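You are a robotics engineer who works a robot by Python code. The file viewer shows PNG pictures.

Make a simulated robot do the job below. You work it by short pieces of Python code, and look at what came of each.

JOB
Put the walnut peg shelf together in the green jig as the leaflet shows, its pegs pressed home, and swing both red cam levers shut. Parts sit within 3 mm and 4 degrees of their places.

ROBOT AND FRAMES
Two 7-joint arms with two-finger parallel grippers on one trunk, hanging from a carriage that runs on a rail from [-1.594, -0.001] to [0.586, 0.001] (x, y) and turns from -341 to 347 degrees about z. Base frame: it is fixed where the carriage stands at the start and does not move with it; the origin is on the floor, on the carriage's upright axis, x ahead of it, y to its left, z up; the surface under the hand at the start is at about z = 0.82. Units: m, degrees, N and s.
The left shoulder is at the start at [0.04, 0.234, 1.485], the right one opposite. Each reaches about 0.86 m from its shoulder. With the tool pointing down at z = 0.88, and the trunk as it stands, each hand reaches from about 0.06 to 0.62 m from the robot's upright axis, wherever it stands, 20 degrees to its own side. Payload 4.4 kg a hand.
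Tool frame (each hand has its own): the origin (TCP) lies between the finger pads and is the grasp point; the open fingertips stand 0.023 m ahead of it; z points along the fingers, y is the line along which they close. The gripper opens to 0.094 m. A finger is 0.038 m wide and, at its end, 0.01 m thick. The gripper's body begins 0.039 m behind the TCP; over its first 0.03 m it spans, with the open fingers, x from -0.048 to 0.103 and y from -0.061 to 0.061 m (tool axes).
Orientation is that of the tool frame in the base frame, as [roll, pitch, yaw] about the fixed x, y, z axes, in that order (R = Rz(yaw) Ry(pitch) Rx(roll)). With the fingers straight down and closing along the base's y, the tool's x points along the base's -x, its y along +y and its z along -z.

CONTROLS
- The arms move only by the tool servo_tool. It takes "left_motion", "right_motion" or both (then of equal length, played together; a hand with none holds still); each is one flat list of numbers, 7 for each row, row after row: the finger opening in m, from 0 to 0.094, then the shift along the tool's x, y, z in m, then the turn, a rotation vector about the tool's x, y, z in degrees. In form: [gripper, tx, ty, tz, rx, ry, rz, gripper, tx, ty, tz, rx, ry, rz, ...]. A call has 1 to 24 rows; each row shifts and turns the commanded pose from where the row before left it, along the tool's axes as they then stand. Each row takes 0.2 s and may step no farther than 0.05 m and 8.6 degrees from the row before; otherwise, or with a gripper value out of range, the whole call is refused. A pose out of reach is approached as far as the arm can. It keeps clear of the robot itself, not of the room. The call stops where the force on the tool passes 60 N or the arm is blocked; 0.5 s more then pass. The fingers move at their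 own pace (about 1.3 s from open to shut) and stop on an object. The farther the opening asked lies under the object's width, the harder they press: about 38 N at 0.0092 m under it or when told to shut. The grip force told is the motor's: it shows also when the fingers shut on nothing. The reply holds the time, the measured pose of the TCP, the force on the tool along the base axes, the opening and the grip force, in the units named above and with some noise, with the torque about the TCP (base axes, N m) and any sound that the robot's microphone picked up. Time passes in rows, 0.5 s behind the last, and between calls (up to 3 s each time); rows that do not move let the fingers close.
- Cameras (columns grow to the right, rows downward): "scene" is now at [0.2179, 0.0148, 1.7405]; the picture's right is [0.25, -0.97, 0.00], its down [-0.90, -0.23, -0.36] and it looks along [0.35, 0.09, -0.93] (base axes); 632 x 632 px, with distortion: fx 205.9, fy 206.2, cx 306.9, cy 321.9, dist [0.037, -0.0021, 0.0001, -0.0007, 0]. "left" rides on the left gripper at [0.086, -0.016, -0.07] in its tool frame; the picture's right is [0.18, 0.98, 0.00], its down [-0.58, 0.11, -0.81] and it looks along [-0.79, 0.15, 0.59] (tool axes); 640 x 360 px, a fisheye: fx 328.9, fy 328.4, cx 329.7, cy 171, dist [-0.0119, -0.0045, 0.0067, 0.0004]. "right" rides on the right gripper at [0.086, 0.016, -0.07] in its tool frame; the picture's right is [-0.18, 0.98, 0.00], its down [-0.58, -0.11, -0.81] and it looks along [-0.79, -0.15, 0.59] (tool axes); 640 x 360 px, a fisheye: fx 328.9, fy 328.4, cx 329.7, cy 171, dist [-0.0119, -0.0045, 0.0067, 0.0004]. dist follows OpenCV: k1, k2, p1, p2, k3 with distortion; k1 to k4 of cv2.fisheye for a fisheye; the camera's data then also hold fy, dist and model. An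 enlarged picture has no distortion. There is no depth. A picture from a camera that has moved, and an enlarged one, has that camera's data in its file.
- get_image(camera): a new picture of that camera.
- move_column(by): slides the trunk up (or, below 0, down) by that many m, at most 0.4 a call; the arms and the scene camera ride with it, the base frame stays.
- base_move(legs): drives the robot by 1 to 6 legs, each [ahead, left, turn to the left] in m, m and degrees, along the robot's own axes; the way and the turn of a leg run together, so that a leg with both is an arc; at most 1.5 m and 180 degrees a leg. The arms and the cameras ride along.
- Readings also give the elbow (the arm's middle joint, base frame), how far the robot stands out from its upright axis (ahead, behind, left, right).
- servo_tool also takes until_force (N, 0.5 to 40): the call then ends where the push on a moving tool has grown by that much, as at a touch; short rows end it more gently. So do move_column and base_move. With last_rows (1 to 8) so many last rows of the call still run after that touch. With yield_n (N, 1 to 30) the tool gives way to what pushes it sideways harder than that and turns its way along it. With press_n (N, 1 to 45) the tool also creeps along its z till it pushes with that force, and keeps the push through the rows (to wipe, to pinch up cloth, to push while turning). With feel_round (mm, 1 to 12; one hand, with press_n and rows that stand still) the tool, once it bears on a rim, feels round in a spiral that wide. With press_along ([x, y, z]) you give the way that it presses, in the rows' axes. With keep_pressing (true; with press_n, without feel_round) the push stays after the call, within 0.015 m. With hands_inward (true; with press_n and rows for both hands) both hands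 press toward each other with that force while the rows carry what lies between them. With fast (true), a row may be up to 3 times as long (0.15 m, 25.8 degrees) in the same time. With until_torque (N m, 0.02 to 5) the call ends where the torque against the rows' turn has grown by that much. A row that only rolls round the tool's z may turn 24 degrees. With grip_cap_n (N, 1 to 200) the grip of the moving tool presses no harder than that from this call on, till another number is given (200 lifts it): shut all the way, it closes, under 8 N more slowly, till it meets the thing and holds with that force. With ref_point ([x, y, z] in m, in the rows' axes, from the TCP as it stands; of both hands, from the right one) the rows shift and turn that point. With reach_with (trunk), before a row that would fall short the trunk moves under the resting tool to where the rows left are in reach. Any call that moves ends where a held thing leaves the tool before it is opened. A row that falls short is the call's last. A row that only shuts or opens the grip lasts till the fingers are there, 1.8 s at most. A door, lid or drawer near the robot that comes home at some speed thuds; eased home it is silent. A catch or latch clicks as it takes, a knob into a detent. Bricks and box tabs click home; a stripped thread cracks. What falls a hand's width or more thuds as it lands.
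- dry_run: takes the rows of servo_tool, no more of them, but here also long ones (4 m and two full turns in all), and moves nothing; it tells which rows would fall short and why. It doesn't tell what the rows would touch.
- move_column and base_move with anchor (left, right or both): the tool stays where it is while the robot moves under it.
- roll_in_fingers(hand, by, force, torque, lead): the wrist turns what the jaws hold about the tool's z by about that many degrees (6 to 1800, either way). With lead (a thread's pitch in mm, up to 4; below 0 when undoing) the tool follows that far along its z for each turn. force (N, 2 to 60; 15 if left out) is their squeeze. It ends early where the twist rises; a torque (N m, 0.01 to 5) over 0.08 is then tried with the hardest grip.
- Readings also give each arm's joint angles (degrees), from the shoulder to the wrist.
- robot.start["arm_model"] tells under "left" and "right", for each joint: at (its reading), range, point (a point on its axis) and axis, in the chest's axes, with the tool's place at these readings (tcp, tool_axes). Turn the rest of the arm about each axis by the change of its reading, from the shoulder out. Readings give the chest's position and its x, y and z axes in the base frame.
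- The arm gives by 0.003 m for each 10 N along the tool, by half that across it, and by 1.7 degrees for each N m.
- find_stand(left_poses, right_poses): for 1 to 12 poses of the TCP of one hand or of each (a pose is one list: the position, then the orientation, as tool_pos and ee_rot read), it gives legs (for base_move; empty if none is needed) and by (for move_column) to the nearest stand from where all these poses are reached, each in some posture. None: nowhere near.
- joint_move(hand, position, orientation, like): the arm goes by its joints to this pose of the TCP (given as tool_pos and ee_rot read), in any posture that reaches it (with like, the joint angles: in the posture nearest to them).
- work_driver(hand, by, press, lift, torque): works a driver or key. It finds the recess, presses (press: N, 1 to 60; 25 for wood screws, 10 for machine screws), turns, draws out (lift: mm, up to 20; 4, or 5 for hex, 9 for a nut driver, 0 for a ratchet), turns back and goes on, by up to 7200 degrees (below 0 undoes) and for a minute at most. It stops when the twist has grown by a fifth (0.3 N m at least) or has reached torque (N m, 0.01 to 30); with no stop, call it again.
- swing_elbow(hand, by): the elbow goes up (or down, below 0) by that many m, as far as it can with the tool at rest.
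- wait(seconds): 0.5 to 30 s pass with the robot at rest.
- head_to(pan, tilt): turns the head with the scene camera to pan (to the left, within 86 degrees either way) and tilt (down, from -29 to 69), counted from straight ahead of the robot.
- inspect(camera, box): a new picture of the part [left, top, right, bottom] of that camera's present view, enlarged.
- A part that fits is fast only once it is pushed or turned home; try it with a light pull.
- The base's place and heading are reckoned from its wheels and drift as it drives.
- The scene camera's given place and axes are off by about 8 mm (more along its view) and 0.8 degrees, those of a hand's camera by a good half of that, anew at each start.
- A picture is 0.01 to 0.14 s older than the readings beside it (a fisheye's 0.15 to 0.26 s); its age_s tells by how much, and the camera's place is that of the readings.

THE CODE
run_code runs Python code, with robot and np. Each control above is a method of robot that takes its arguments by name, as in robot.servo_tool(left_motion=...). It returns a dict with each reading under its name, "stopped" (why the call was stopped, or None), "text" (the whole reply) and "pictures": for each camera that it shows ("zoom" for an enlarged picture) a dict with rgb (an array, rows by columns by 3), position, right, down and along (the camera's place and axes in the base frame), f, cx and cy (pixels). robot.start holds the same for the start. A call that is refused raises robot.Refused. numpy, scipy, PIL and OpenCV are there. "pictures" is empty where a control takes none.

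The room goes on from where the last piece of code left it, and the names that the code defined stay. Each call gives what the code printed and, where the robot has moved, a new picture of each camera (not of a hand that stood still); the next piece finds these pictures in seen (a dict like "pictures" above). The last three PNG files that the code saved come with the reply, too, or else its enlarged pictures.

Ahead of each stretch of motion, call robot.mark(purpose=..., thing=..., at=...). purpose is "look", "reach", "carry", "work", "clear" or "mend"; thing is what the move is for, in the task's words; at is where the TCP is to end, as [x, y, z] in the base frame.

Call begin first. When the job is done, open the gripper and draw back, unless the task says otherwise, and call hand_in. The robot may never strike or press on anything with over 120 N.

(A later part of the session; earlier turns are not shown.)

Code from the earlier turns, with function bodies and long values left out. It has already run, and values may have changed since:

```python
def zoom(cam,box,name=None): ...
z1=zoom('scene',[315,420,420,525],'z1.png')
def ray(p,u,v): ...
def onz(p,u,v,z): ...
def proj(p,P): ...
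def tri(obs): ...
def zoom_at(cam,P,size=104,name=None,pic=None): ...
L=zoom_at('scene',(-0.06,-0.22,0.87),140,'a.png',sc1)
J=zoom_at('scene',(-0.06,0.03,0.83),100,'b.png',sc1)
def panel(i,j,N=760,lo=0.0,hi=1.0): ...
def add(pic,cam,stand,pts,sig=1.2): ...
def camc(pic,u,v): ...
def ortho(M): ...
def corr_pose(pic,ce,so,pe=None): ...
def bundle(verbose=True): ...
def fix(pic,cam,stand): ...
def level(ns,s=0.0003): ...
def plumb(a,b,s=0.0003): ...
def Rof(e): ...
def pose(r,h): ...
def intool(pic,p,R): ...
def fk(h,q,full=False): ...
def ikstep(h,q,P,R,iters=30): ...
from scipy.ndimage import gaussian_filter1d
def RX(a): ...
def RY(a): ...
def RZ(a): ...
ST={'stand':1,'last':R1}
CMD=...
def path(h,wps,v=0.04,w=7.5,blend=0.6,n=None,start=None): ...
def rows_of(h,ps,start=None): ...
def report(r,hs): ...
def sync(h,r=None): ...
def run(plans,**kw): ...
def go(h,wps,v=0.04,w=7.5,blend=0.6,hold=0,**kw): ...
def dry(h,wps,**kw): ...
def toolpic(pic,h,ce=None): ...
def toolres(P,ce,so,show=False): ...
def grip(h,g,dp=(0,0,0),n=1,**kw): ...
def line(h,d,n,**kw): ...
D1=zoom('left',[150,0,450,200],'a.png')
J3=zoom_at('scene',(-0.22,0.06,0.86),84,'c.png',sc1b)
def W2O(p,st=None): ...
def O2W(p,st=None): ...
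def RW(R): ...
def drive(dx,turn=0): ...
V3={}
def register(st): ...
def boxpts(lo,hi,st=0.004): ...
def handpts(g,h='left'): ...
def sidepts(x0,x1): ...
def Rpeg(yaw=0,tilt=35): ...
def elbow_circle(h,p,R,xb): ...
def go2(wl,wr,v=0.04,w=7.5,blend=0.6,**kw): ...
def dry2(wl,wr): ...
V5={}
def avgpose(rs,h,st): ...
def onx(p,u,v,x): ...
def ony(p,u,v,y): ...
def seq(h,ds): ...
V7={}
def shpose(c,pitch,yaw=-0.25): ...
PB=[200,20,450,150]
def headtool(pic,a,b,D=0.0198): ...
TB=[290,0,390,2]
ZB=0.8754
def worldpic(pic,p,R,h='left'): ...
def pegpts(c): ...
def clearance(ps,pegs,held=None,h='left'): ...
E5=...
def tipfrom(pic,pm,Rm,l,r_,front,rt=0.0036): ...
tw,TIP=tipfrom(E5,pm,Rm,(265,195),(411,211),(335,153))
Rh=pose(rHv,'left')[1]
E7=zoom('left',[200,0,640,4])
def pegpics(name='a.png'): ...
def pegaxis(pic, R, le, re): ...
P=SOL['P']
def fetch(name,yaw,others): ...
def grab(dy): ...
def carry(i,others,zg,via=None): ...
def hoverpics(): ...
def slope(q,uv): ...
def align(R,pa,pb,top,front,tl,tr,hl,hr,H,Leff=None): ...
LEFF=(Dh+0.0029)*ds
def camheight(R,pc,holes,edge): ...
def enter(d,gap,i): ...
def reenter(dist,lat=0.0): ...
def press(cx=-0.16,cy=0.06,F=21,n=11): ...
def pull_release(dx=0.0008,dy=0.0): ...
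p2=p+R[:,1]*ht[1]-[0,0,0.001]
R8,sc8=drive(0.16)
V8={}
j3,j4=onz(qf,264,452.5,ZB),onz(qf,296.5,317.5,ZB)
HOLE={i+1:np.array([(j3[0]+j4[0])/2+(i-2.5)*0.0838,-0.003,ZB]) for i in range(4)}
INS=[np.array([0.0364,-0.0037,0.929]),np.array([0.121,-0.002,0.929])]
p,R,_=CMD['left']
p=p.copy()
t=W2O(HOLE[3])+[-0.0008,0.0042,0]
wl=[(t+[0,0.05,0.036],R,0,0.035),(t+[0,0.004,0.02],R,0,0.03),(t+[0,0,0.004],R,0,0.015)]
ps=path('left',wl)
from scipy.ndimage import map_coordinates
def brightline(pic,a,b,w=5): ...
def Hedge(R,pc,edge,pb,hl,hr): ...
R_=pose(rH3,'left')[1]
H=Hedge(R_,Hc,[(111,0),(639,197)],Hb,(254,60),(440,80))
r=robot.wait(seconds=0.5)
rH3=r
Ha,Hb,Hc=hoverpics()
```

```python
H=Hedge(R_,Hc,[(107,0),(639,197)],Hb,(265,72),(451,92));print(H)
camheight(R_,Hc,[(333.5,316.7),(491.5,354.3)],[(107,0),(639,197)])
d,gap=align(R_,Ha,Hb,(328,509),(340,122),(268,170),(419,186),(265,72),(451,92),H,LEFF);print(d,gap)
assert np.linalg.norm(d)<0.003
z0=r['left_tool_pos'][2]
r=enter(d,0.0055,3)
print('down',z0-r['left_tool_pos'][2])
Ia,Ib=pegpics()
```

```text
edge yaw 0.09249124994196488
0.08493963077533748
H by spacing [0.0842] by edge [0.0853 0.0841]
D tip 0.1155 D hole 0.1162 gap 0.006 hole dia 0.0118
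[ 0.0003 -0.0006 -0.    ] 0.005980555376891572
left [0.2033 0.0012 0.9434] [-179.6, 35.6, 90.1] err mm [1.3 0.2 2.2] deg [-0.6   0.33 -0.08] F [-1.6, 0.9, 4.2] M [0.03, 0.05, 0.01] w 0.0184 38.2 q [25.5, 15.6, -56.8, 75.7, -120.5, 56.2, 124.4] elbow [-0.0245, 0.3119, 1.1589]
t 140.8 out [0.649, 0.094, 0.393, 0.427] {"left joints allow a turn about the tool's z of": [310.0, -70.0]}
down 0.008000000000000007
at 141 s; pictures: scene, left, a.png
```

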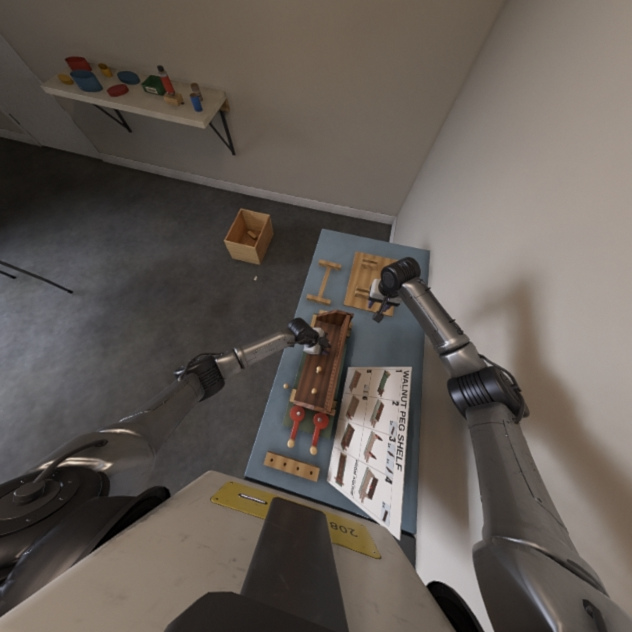

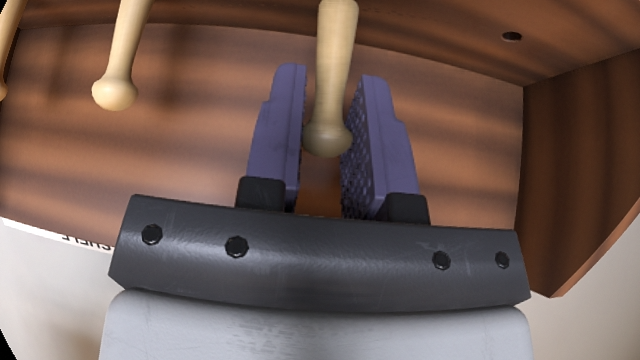

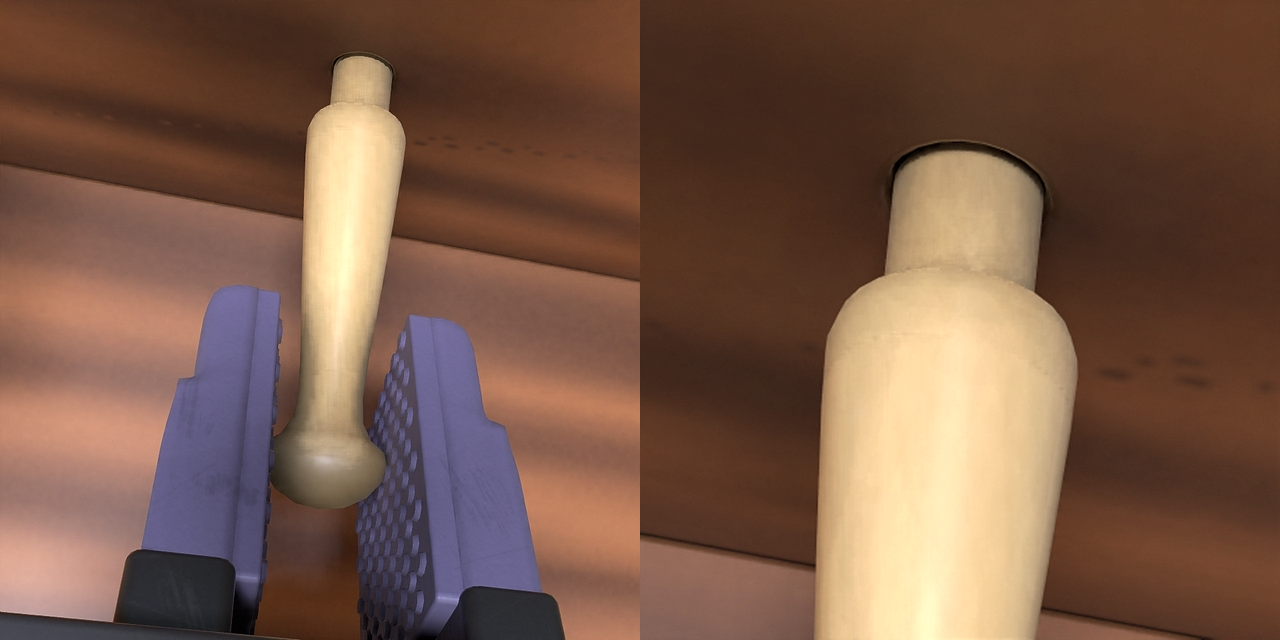

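```python
r,pA=press(cx=-0.28,cy=0.05,F=20);rK3=r
Ja,Jb=pegpics()
```

```text
STOPPED: stopped in row 11 (left hand): the force on the tool changed by as much as was asked; the commanded pose now lies on the row's line, as far along as the tool got
left [ 0.2031 -0.0008  0.9355] [179.3, 35.8, 89.5] err mm [ 7.2 -2.9 16.3] deg [-0.8  -0.57 -0.04] F [2.0, -0.5, -1.4] M [-0.03, -0.15, 0.05] w 0.0184 38.2 q [24.8, 15.3, -56.8, 74.8, -121.0, 54.6, 123.5] elbow [-0.028, 0.3118, 1.1582]
t 143.4 out [0.649, 0.094, 0.392, 0.428] {"left joints allow a turn about the tool's z of": [310.0, -70.0], 'heard': 'snap', 'stopped in row 11 (left hand)': "the force on the tool changed by as much as was asked; the commanded pose now lies on the row's line, as far along as the tool got"}
CMD-pA [-0.0014  0.0002 -0.0049] heard snap
at 143 s; pictures: scene, left, a.png
```

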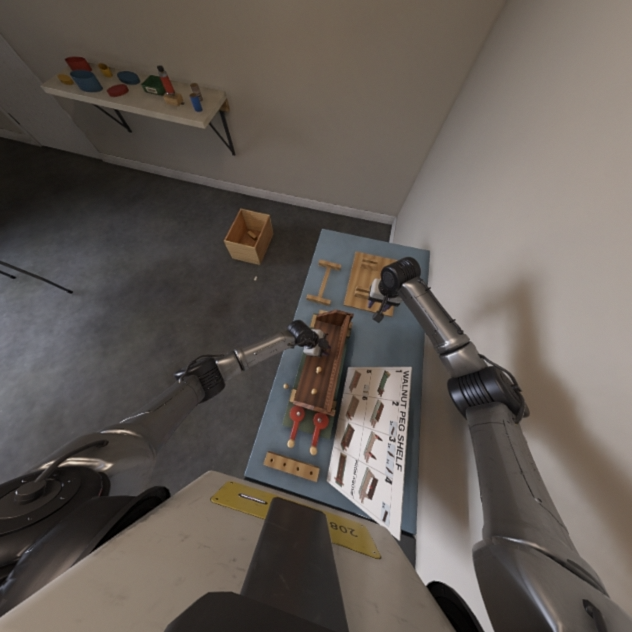

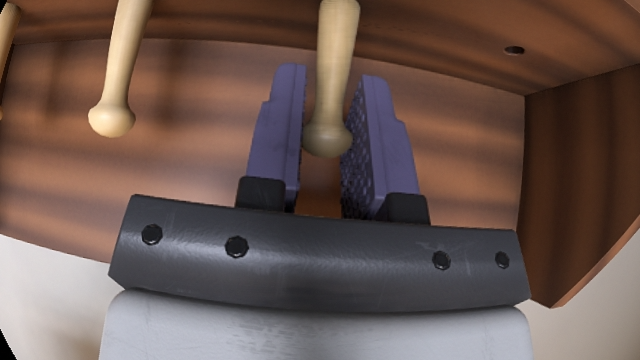

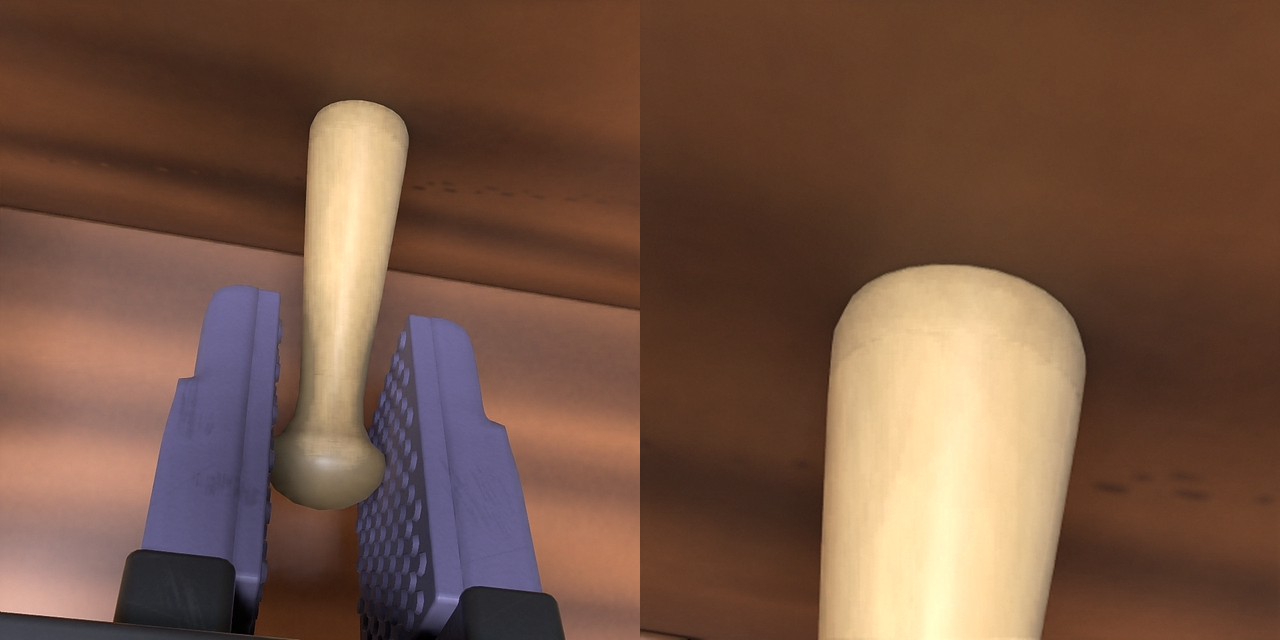

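```python
W3=zoom('left',[60,0,400,170],'a.png')
print('lean',pegaxis(Ja,pose(rK3,'left')[1],[(310,128),(299,390)],[(409,138),(365,396)]))
```

```text
lean -0.06251197330438088
at 143 s; pictures: a.png
```

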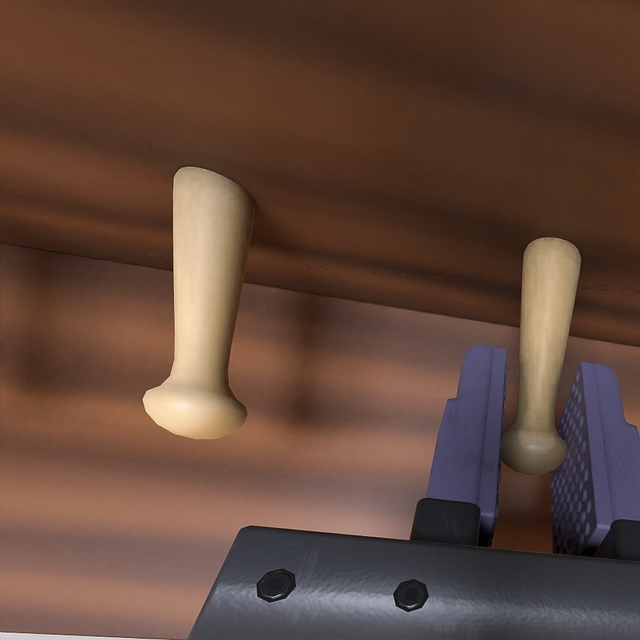

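```python
q=worldpic(W3,*pose(rK3,'left'))
print('tops',ony(q,192,439,-0.004),ony(q,532,474,-0.004),'shelf foot',ony(q,0,242,-0.057),ony(q,639,346,-0.057))
print('shoulder fronts',ony(q,191,167,-0.004+0.007),ony(q,549,237,-0.004+0.007))
```

```text
tops [ 0.121  -0.004   0.9381] [ 0.2041 -0.004   0.9373] shelf foot [ 0.026  -0.057   0.8775] [ 0.2502 -0.057   0.8766]
shoulder fronts [0.1183 0.003  0.8773] [0.2011 0.003  0.8768]
at 143 s; pictures: none, as the robot has not moved
```

```python
def pull_release(dx=0.0008,dy=0.0,up=0.0018):
    z0=ST['last']['left_tool_pos'][2]
    r=run({'left':seq('left',[(dx,dy,z) for z in (0.0005,up,up,up)])})
    rise=r['left_tool_pos'][2]-z0;print('pull',r['left_mean force'],'rise',rise)
    assert r['left_mean force'][2]<-1.5 and rise<0.0025
    p,R,_=CMD['left']
    robot.mark(purpose="clear",thing="peg",at=list(map(float,p-R[:,2]*0.04)))
    return run({'left':[(p-[0,0,up],R,0.034)]*3})
r=pull_release(0.0015,0.0005)
INS.append(HOLE[3]+[0,0,0.054])
r=fetch('P1',30,[])
r=robot.wait(seconds=0.5);report(r,['left']);rQ=r
E1=zoom('left',PB,'a.png')
E15=zoom_at('scene',HOLE[3]+[0.03,0,0.03],90,'b.png',sc8)
```

```text
left [ 0.2035 -0.0006  0.9355] [179.7, 35.5, 89.8] err mm [ 1.3 -2.3 -2.6] deg [-0.5  -0.24  0.02] F [1.9, -1.7, -3.8] M [-0.07, -0.15, 0.02] w 0.0184 38.4 q [25.0, 15.2, -56.9, 74.6, -120.9, 55.0, 123.6] elbow [-0.0274, 0.308, 1.1587]
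t 144.2 out [0.649, 0.094, 0.391, 0.428] {'left_mean force': [2.13, -1.62, -3.46], 'right_mean force': [0.16, -0.1, -0.03], "left joints allow a turn about the tool's z of": [310.0, -70.0]}
pull [2.13, -1.62, -3.46] rise 0.0
left [0.2018 0.0024 0.9353] [-179.7, 35.6, 90.2] err mm [-0.4  0.7 -1. ] deg [-0.6   0.24  0.08] F [-0.3, -0.5, -0.3] M [-0.01, -0.02, -0.01] w 0.0343 0.0 q [25.1, 15.3, -56.8, 74.4, -120.3, 55.2, 123.4] elbow [-0.0274, 0.308, 1.1587]
t 145.2 out [0.649, 0.094, 0.391, 0.428] {'left_mean force': [0.54, -0.62, -0.52], 'right_mean force': [0.12, -0.11, -0.33], "left joints allow a turn about the tool's z of": [300.0, -70.0]}
clearance [7, 7, 10, 27, 52, 64, 54, 32, 24, 13, 3, 3, 4]
13 every row is in reach
left [0.0271 0.1115 0.8897] [-179.3, 35.4, 120.4] err mm [-0.4 -1.3 -2.4] deg [-0.63  0.29 -0.07] F [0.3, 0.0, -0.3] M [0.02, -0.02, 0.0] w 0.0343 0.0 q [-16.2, 22.9, -32.6, 100.1, -148.6, 43.6, 143.4] elbow [-0.2728, 0.3624, 1.1416]
t 148.2 out [0.649, 0.106, 0.444, 0.428] {"left joints allow a turn about the tool's z of": [360.0, -70.0]}
left [0.0271 0.1115 0.8899] [-179.3, 35.2, 120.3] err mm [-0.4 -1.3 -2.2] deg [-0.46  0.39 -0.17] F [-0.4, -0.4, -0.2] M [-0.03, -0.01, 0.0] w 0.0343 0.0 q [-16.2, 22.9, -32.6, 100.2, -148.7, 43.7, 143.5] elbow [-0.2728, 0.3624, 1.1416]
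t 148.7 out [0.649, 0.106, 0.444, 0.428] {'left_mean force': [-0.21, 0.06, -0.06], 'right_mean force': [0.02, 0.14, 0.44]}
at 149 s; pictures: scene, left, a.png, b.png
```

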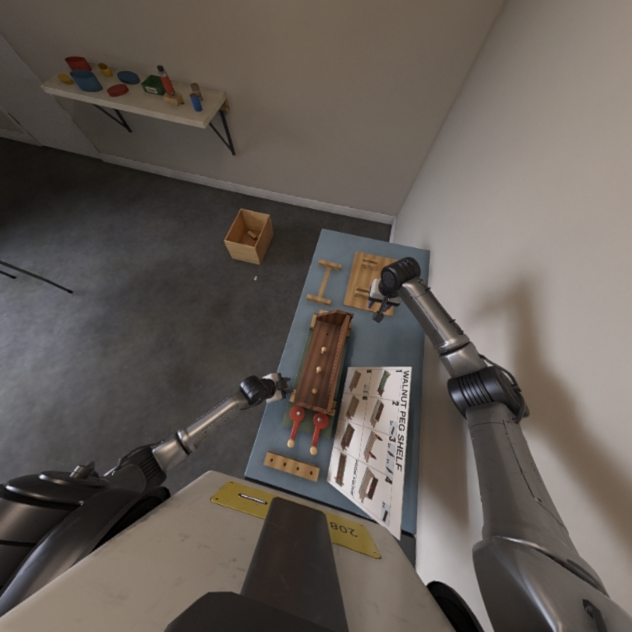

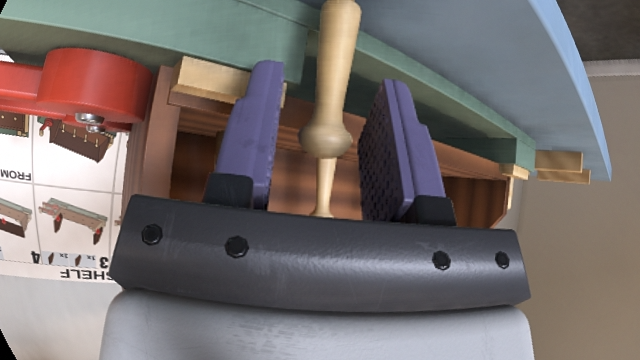

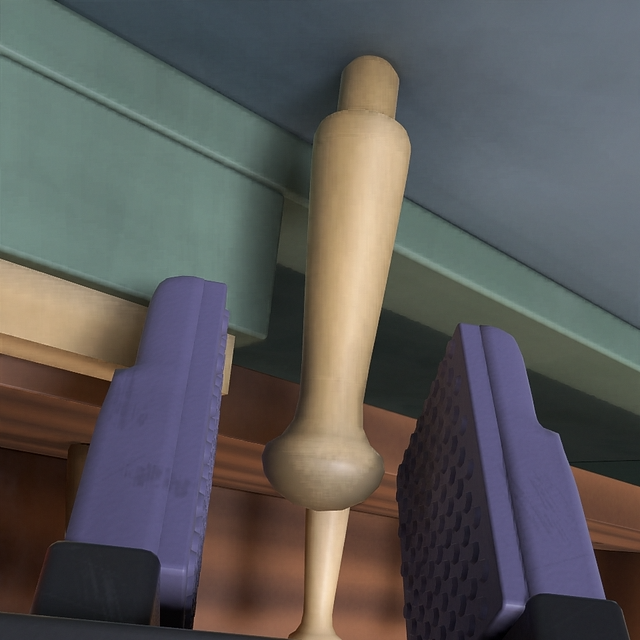

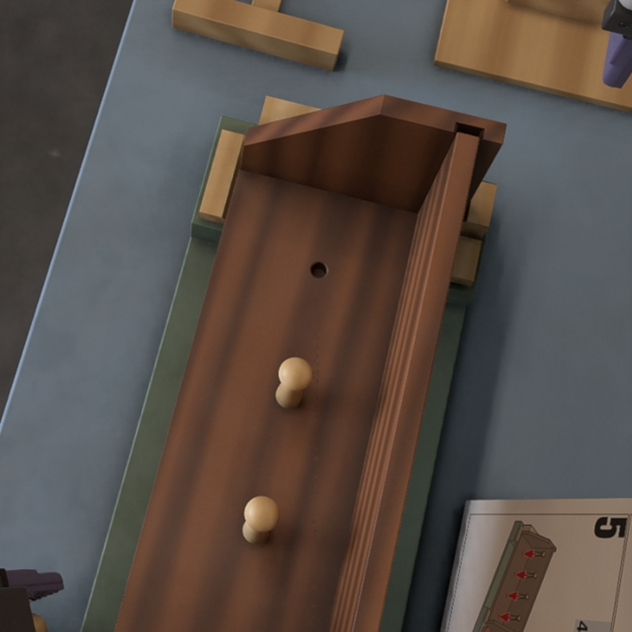

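```python
q=fix(E15,'scene',8)
j4=onz(q,319,269.5,ZB);print(j4,'peg3',onz(q,295,374,ZB+.0528),'peg2',onz(q,261,513,ZB+.0528))
HOLE[4]=j4
ht=headtool(E1,(263,459),(385,468));print(ht)
r=grab(ht[1]);rP4=r
assert 0.016<r['left_width']<0.021
G4=zoom('left',TB,'c.png')
p,R,_=CMD['left'];p=p.copy()
hzv=R[:,2]*[1,1,0];hzv/=np.linalg.norm(hzv)
t=W2O(HOLE[4])+(p-W2O(P['P1']))*[1,1,0]-hzv*0.0005;t[2]=p[2]+0.056
wl=[(p+[0,0,0.06],R,0,0.025),(p+[0.03,0,0.095],R,0),(t-hzv*0.10+[0.015,0.005,0.04],R,0),(t-hzv*0.004+[0,0,0.022],R,0,0.03),(t+[0,0,0.004],R,0,0.015)]
ps=path('left',wl);ps+=[ps[-1]]*2
ok=clearance(ps,INS,TIP);dry('left',wl+[(t-[0,0,0.025],R,0)])
assert ok>=6
robot.mark(purpose="carry",thing="peg 4",at=list(map(float,t)))
r=run({'left':ps});rH4=r
Ha,Hb,Hc=hoverpics()
```

```text
[ 0.2859 -0.0032  0.8754] peg3 [ 0.2022 -0.0023  0.9282] peg2 [ 0.1204 -0.0019  0.9282]
[-0.0025  0.0007  0.0088]
left [0.0274 0.1136 0.8898] [-179.4, 35.2, 120.3] err mm [-0.7  0.5 -2.3] deg [-0.42  0.32 -0.11] F [0.7, -0.7, -0.1] M [-0.01, 0.02, 0.02] w 0.0182 37.9 q [-16.0, 22.9, -32.6, 100.1, -148.6, 43.7, 143.4] elbow [-0.2716, 0.3653, 1.1405]
t 150.5 out [0.649, 0.106, 0.444, 0.428] {'left_mean force': [-0.14, -0.03, 0.29], 'right_mean force': [-0.36, 0.02, -0.36], "left joints allow a turn about the tool's z of": [360.0, -70.0]}
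clearance [34, 34, 35, 46, 68, 76, 74, 71, 69, 66, 47, 32, 23, 20, 20, 20, 20]
16 every row is in reach
left [0.2849 0.0006 0.95  ] [-179.4, 35.2, 120.3] err mm [ 0.6 -1.5 -2.1] deg [-0.42  0.32 -0.11] F [0.4, 0.2, -0.8] M [-0.02, -0.01, 0.03] w 0.0182 38.1 q [20.2, 2.8, -33.8, 68.8, -145.3, 55.2, 142.2] elbow [-0.0425, 0.2346, 1.1432]
t 154.0 out [0.649, 0.094, 0.311, 0.427] {'left_mean force': [-0.3, -0.28, -0.16], 'right_mean force': [0.11, 0.29, 0.32], "left joints allow a turn about the tool's z of": [360.0, -40.0]}
at 154 s; pictures: scene, left, c.png, a.png, b.png
```

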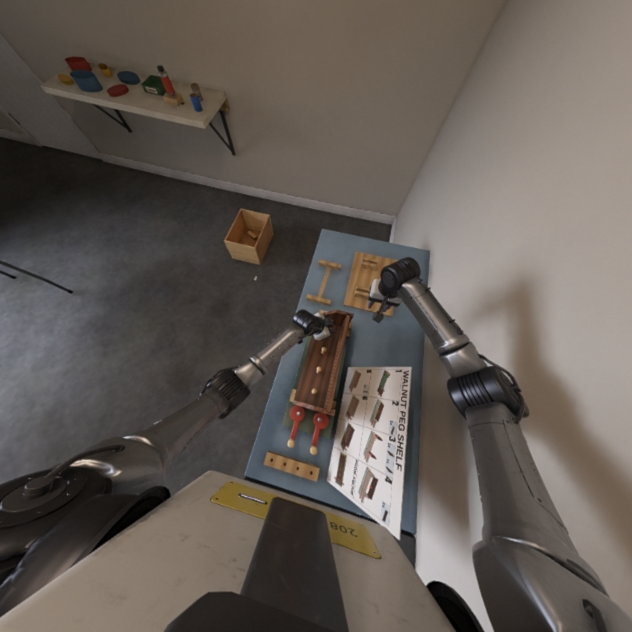

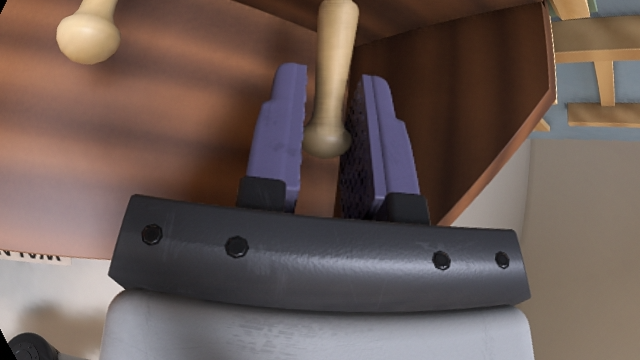

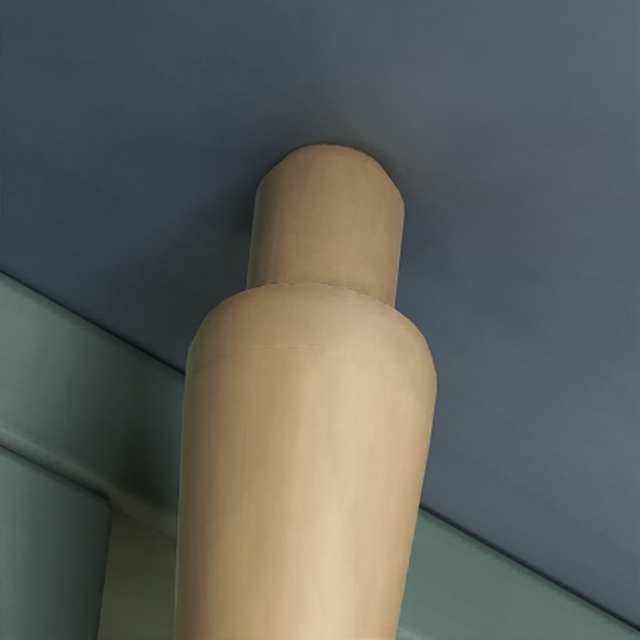

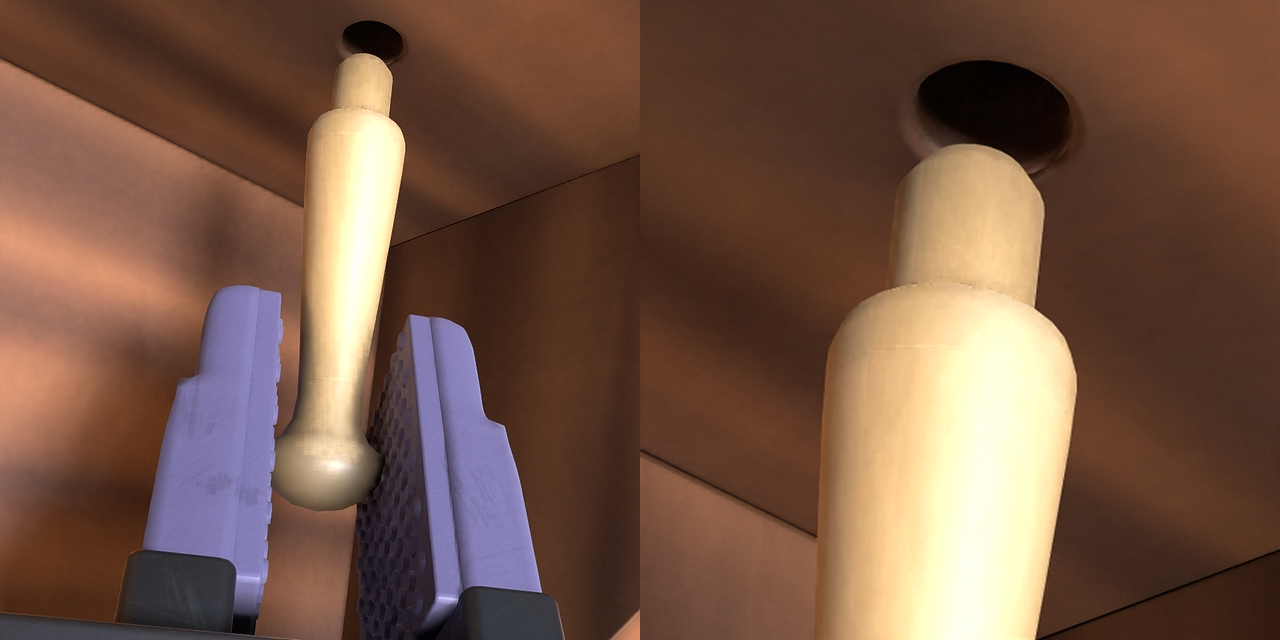

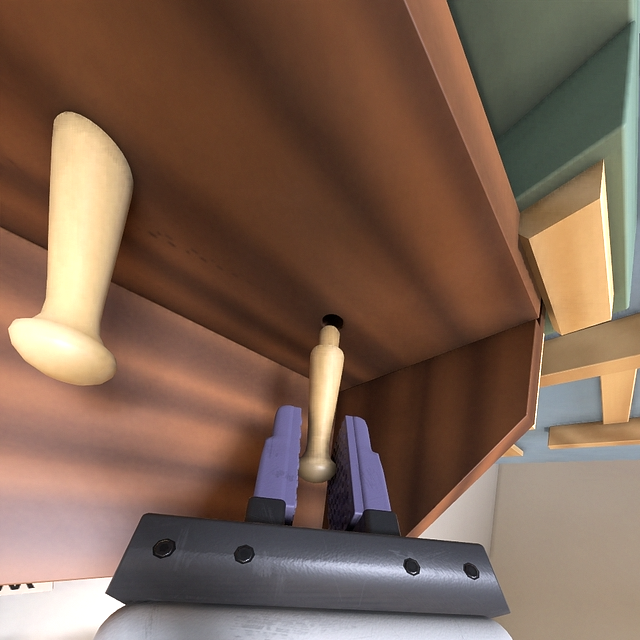

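```python
R_=pose(rH4,'left')[1]
H=Hedge(R_,Hc,[(404,0),(536,318)],Hb,(259,112),(445,131));print(H)
print('H by reading',rH4['left_tool_pos'][2]+(R_@toolpic(Hc,'left')['position'])[2]-ZB)
d,gap=align(R_,Ha,Hb,(323,511),(330,144),(256,188),(405,204),(259,112),(445,131),H,LEFF);print(d,gap)
print('lean',pegaxis(Ha,R_,[(307,138),(297,390)],[(405,148),(362,396)]))
assert np.linalg.norm(d)<0.003 and 0.0025<gap<0.0062
z0=r['left_tool_pos'][2]
r=enter(d-[0.0003,0,0],gap,4)
print('down',z0-r['left_tool_pos'][2])
Ia,Ib=pegpics()
```

```text
edge yaw 0.2137475714876158
0.08387278452235977
H by reading 0.08450275503090487
D tip 0.1165 D hole 0.1164 gap 0.0044 hole dia 0.0118
[ 0.0005  0.0006 -0.    ] 0.004375493800986521
lean 0.8979807563912594
left [0.2861 0.0014 0.9422] [-179.3, 35.4, 120.5] err mm [ 1.6 -1.2 -1.1] deg [-0.63  0.29  0.03] F [-0.9, 0.8, 4.0] M [-0.01, 0.1, 0.01] w 0.0182 37.9 q [20.5, 2.5, -33.8, 66.9, -144.7, 54.0, 141.2] elbow [-0.0429, 0.2351, 1.147]
t 155.7 out [0.649, 0.094, 0.31, 0.427] {"left joints allow a turn about the tool's z of": [360.0, -40.0]}
down 0.007799999999999918
at 156 s; pictures: scene, left, a.png
```

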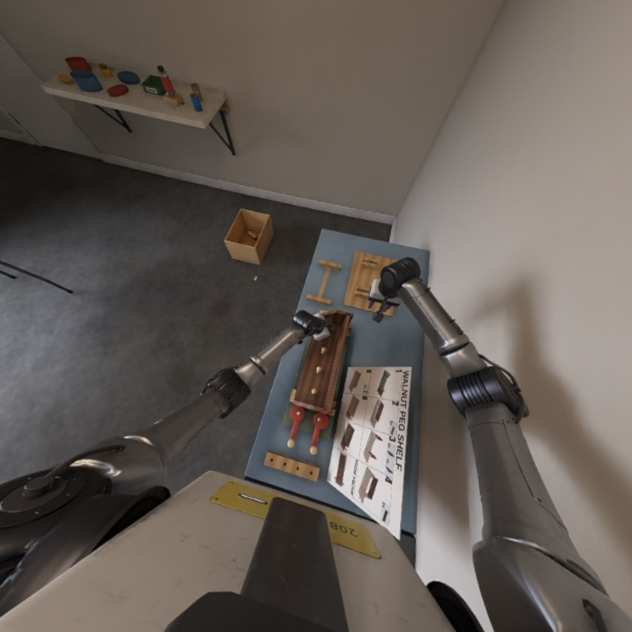

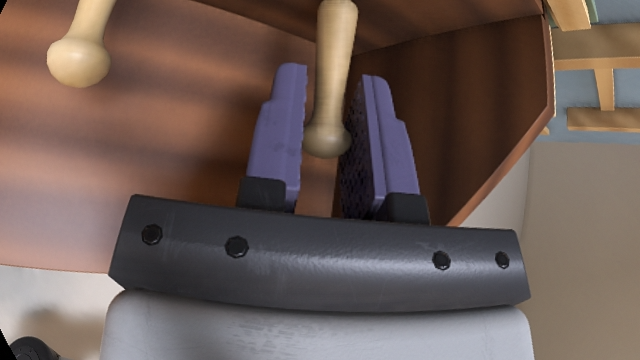

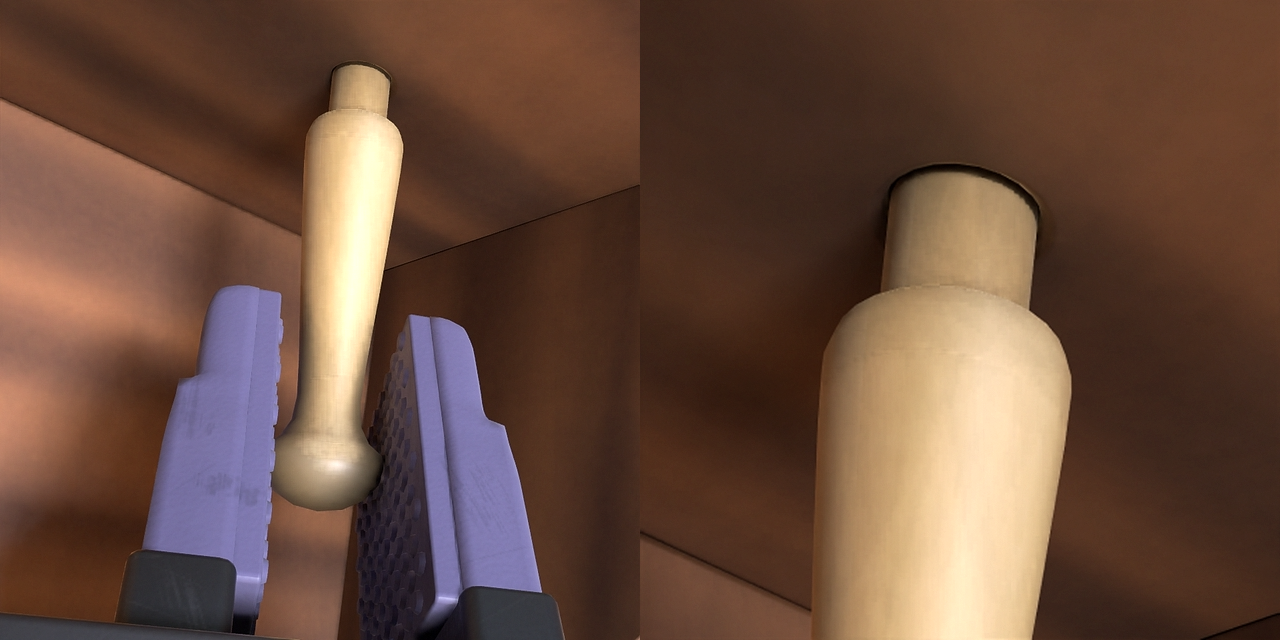

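```python
r,pA=press(cx=-0.28,cy=0.05,F=20);rK4=r
Ja,Jb=pegpics()
W4=zoom('left',[30,0,400,170],'b.png')
```

```text
STOPPED: stopped in row 11 (left hand): the force on the tool changed by as much as was asked; the commanded pose now lies on the row's line, as far along as the tool got
left [0.2838 0.0026 0.9353] [-179.4, 35.7, 120.4] err mm [ 5.4 -1.1 14. ] deg [-0.85  0.07 -0.01] F [0.6, -1.3, 2.8] M [0.01, -0.02, 0.0] w 0.0182 38.0 q [20.3, 2.2, -33.7, 65.4, -144.3, 52.5, 139.9] elbow [-0.0449, 0.2323, 1.1428]
t 158.4 out [0.649, 0.094, 0.308, 0.428] {"left joints allow a turn about the tool's z of": [360.0, -40.0], 'heard': 'snap', 'stopped in row 11 (left hand)': "the force on the tool changed by as much as was asked; the commanded pose now lies on the row's line, as far along as the tool got"}
CMD-pA [-0.0021  0.0004 -0.0076] heard snap
at 158 s; pictures: scene, left, a.png, b.png
```

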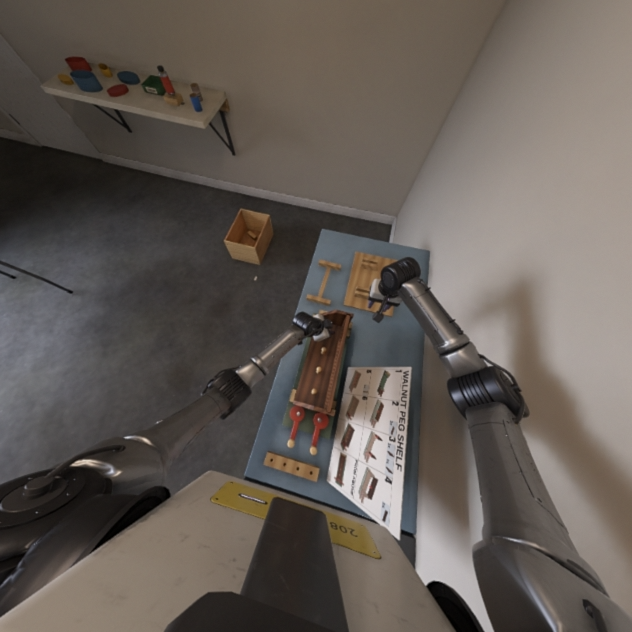

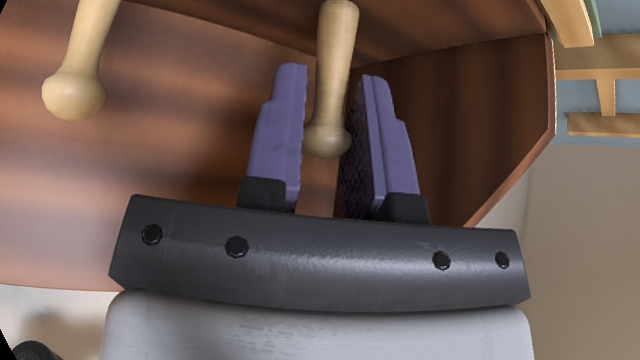

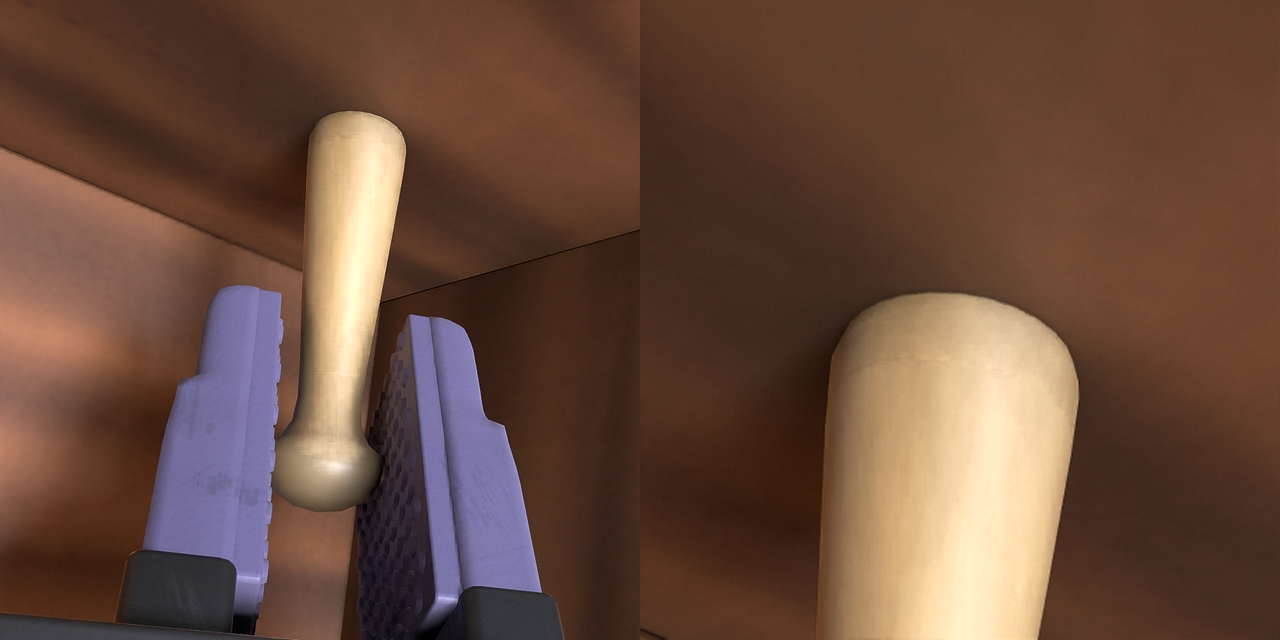

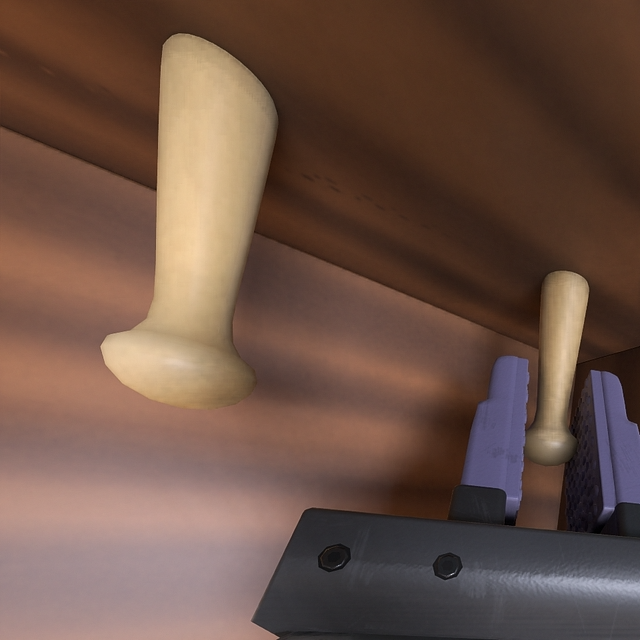

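```python
print('lean',pegaxis(Ja,pose(rK4,'left')[1],[(308,140),(298,390)],[(407,150),(363,396)]))
r=pull_release(0.001,0.0,0.003)
INS.append(HOLE[4]+[0,0,0.054])
V8['lev']=zoom_at('scene',(-0.11,-0.06,0.88),90,'a.png',sc8)
Lf=fix(L,'scene',1)
TLc=tri([(Lf,515,20),(fix(z1,'scene',0),544,188)]);BLc=tri([(Lf,240,57),(fix(z1,'scene',0),135,44),(fix(V8['near'],'scene',8),565,38)])
print(TLc,BLc,'BR',onz(Lf,151,523,BLc[0][2]))
print('knob tops',tri([(fix(V7['near'],'scene',7),159.5,566),(fix(V8['near'],'scene',8),203,516),(fix(J3,'scene',1),391.5,215)]),tri([(fix(V8['near'],'scene',8),346,560),(fix(J3,'scene',1),554.5,261),(fix(V7['near'],'scene',7),317,610)]))
q=fix(V3['L1'],'left',3)
print('knob1 by left',ony(q,110,310,0.033),ony(q,178,328,0.033),ony(q,143,327,0.033),'lever end',ony(q,117,232,0.042),ony(q,115,255,0.042))
```

```text
lean 0.7971561104755155
left [0.2834 0.0028 0.9358] [-179.4, 35.5, 120.4] err mm [-0.  -0.2 -2.9] deg [-0.68  0.17 -0.01] F [2.6, -1.0, -7.4] M [0.08, -0.07, 0.02] w 0.0181 38.2 q [20.3, 2.2, -33.7, 65.6, -144.5, 52.7, 140.1] elbow [-0.0449, 0.2323, 1.1428]
t 159.2 out [0.649, 0.094, 0.308, 0.428] {'left_mean force': [2.18, -0.52, -6.7], 'right_mean force': [0.32, -0.17, -0.28], "left joints allow a turn about the tool's z of": [360.0, -40.0]}
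pull [2.18, -0.52, -6.7] rise 0.0004999999999999449
left [0.2836 0.0026 0.9356] [-179.5, 35.6, 120.2] err mm [ 0.2 -0.4 -0.1] deg [-0.72  0.05 -0.15] F [-0.3, -0.1, -0.3] M [0.0, 0.0, 0.0] w 0.0342 0.0 q [20.3, 2.2, -33.7, 65.4, -144.5, 52.6, 140.0] elbow [-0.0413, 0.2307, 1.1432]
t 160.1 out [0.649, 0.094, 0.308, 0.427] {'left_mean force': [-0.27, 0.32, -0.01], 'right_mean force': [0.0, 0.44, 0.05], "left joints allow a turn about the tool's z of": [360.0, -40.0]}
(array([ 0.1772, -0.2774,  1.0842]), [0.5, 0.5]) (array([ 0.1777, -0.1264,  0.8304]), [0.1, 0.5, 0.4]) BR [-0.2386 -0.1243  0.8304]
knob tops (array([-0.1498,  0.0329,  0.9199]), [0.1, 0.3, 0.2]) (array([-0.1495, -0.0477,  0.9234]), [0.6, 0.4, 0.2])
knob1 by left [-0.1665  0.033   0.9092] [-0.132   0.033   0.9127] [-0.1493  0.033   0.9158] lever end [-0.1597  0.042   0.867 ] [-0.1588  0.042   0.8805]
at 160 s; pictures: scene, left, a.png
```

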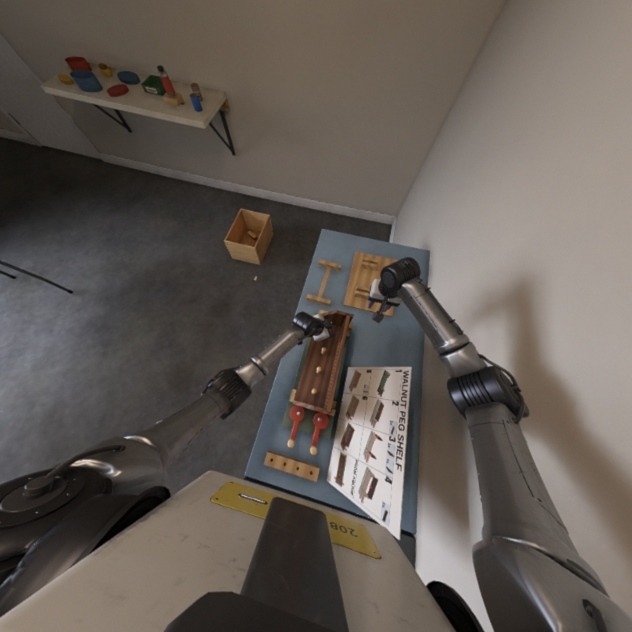

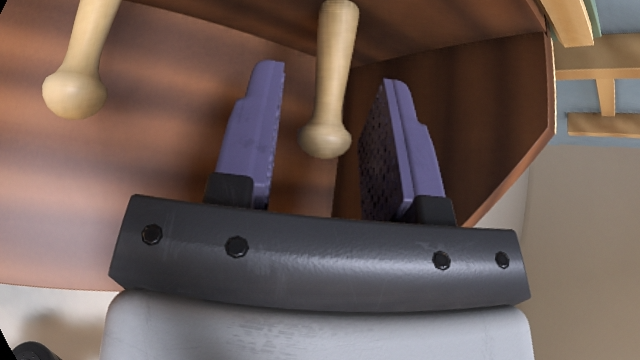

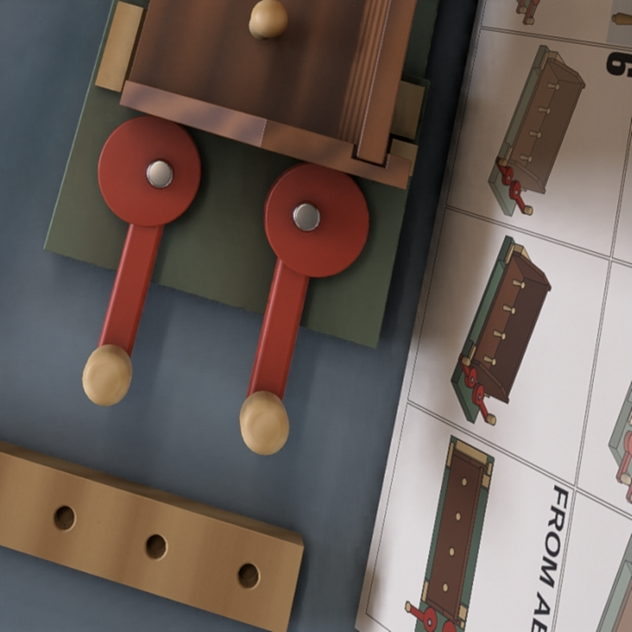

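```python
q8,q1,q7,q5=fix(V8['lev'],'scene',8),fix(J,'scene',1),fix(V7['near'],'scene',7),fix(V5['near'],'scene',5);q3=fix(V3['near3'],'scene',3)
g56=tri([(q8,482,28),(q1,575,201),(q7,522,267),(q5,594,238),(q3,597,289)])
g67=tri([(q8,448,209),(q1,548,351),(q7,490,435),(q5,555,436),(q3,553,520)])
g78=tri([(q8,408,403),(q1,518,513),(q7,452,619)])
print(g56,g67,g78)
ql=fix(D1,'left',1)
print('mid 5/6',tri([(Lf,328,164),(ql,269,222)]),'mid 6/7',tri([(Lf,310,288),(ql,271,74)]),'TL',tri([(Lf,515,20),(ql,142,243)]))
print('lever end',onz(q7,141,589,0.881),onz(q7,170,595,0.881))
z=zoom_at('scene',(0.17,-0.2,0.9),90,'a.png',sc8)
z=zoom_at('scene',(-0.26,-0.2,0.9),130,'b.png',sc8)
z=zoom('right',[0,0,300,4],'c.png')
```

```text
(array([ 0.0695, -0.1299,  0.8329]), [0.5, 0.6, 0.5, 0.9, 0.6]) (array([-0.0315, -0.1289,  0.8366]), [0.7, 0.3, 0.4, 0.5, 0.3]) (array([-0.1319, -0.129 ,  0.8297]), [0.2, 1.0, 0.8])
mid 5/6 (array([ 0.0753, -0.1918,  0.9471]), [7.1, 7.1]) mid 6/7 (array([-0.0314, -0.1942,  0.9496]), [0.5, 0.5]) TL (array([ 0.1758, -0.2732,  1.0905]), [1.7, 1.7])
lever end [-0.1619  0.0399  0.881 ] [-0.1609  0.0245  0.881 ]
at 160 s; pictures: a.png, b.png, c.png
```

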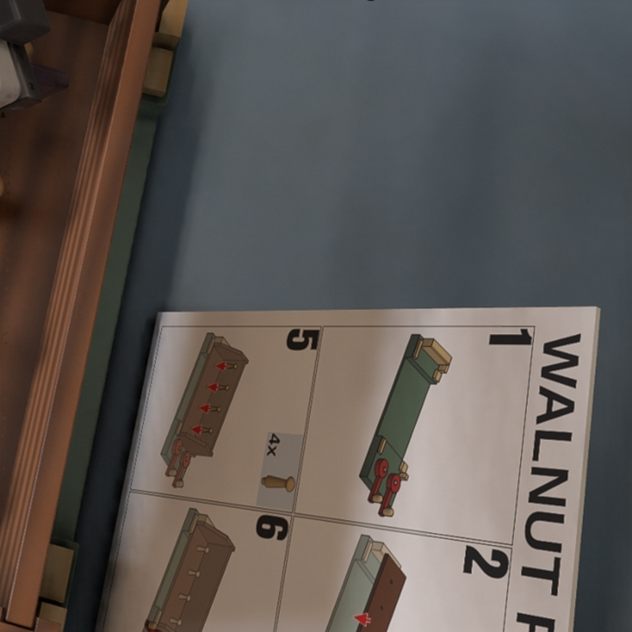

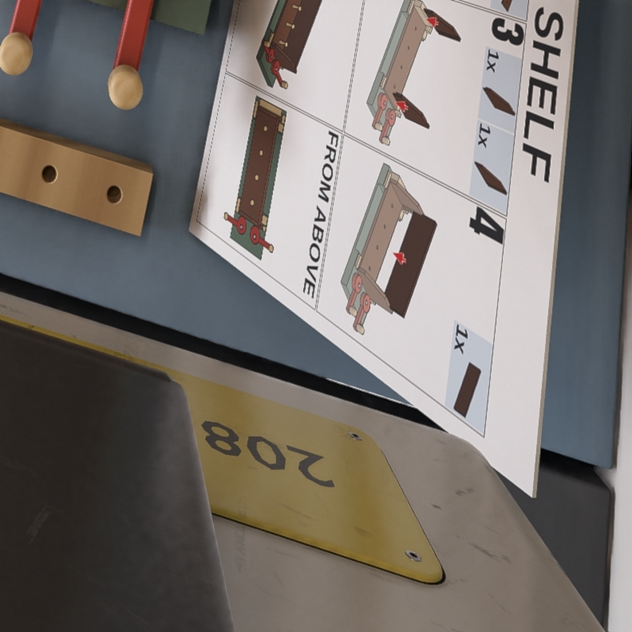

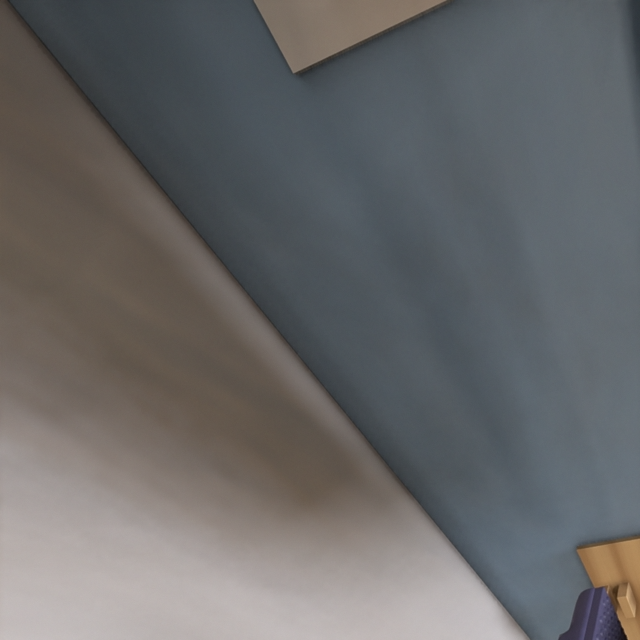

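```python
K1=np.array([-0.0545,0.033,0]);K2=np.array([-0.0547,-0.0484,0]);RK=0.095
def lev(K,sg,a,yaw,tilt=10,g=0.0):
    R=Rpeg(yaw,tilt);hzv=R[:,2]*[1,1,0];hzv/=np.linalg.norm(hzv)
    k=K+RK*np.array([-np.cos(np.radians(a)),sg*np.sin(np.radians(a)),0])
    return (W2O(k-hzv*0.008+[0,0,0.918]),RW(R),g)
lf=boxpts((-0.24,0,0.825),(0.178,0,1.085),0.004);lf[:,1]=-0.129-(lf[:,2]-0.833)*0.565
env0=[sidepts(.3388,.3514),sidepts(-.0255,-.008),boxpts((-.018,-.069,.876),(.344,-.055,1.006),0.003),lf]
A=np.linspace(0,90,13)
arc1=[lev(K1,1,a,30-a/3) for a in A];arc2=[lev(K2,-1,a,-40+a*50/90) for a in A]
p,R,_=CMD['left'];s1=lev(K1,1,0,30,g=0.042)
wl=[(p-R[:,2]*0.04,R,0.034,0.02),(np.array([0.24,0.12,0.985]),R,0.034),(np.array([-0.08,0.135,0.985]),s1[1],0.042),(s1[0]+[0,0.004,0.05],s1[1],0.042,0.035),(s1[0],s1[1],0.042,0.018)]
ps=path('left',wl,blend=0.6)
kn=[np.array([-0.1496,0.033,0.915]),np.array([-0.1496,-0.048,0.915])]
ok=clearance(ps,INS+kn)
save=list(CMD['left']);CMD['left']=list(arc1[0]);clearance(arc1,INS+kn[1:]);CMD['left']=list(arc2[0]);clearance(arc2+[lev(K2,-1,100,15)],INS+[np.array([-0.0545,0.128,0.915])]);CMD['left']=save
up=lambda x,z:(x[0]+[0,0,z],x[1],0.042)
test=ps[1::3]+[ps[-1]]+arc1[3::3]+[up(arc1[-1],0.05),up(arc2[0],0.05)]+arc2[0::2]+[up(arc2[-1],0.1)]
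print(len(ps),len(test),robot.dry_run(left_motion=rows_of('left',test))['text'])
```

```text
clearance [3, 3, 11, 28, 54, 71, 82, 84, 84, 79, 59, 56, 59, 73, 49, 32, 23, 15, 7, 7, 8]
clearance [47, 52, 64, 74, 76, 74, 73, 71, 66, 62, 58, 54, 51]
clearance [45, 50, 52, 50, 41, 33, 26, 20, 16, 12, 8, 4, 1, 0]
21 22 left hand would fall short: row 5, 6, 7, 8, 9, 10, 11, 20, 21, 22 (row 5: joint 5, 7 at its end (1 is at the shoulder); short by 0.05 m and 4.0 degrees; another posture of the arm reaches the last pose; with reach_with the robot looks for a place from which the rows are in reach)
at 160 s; pictures: scene
```

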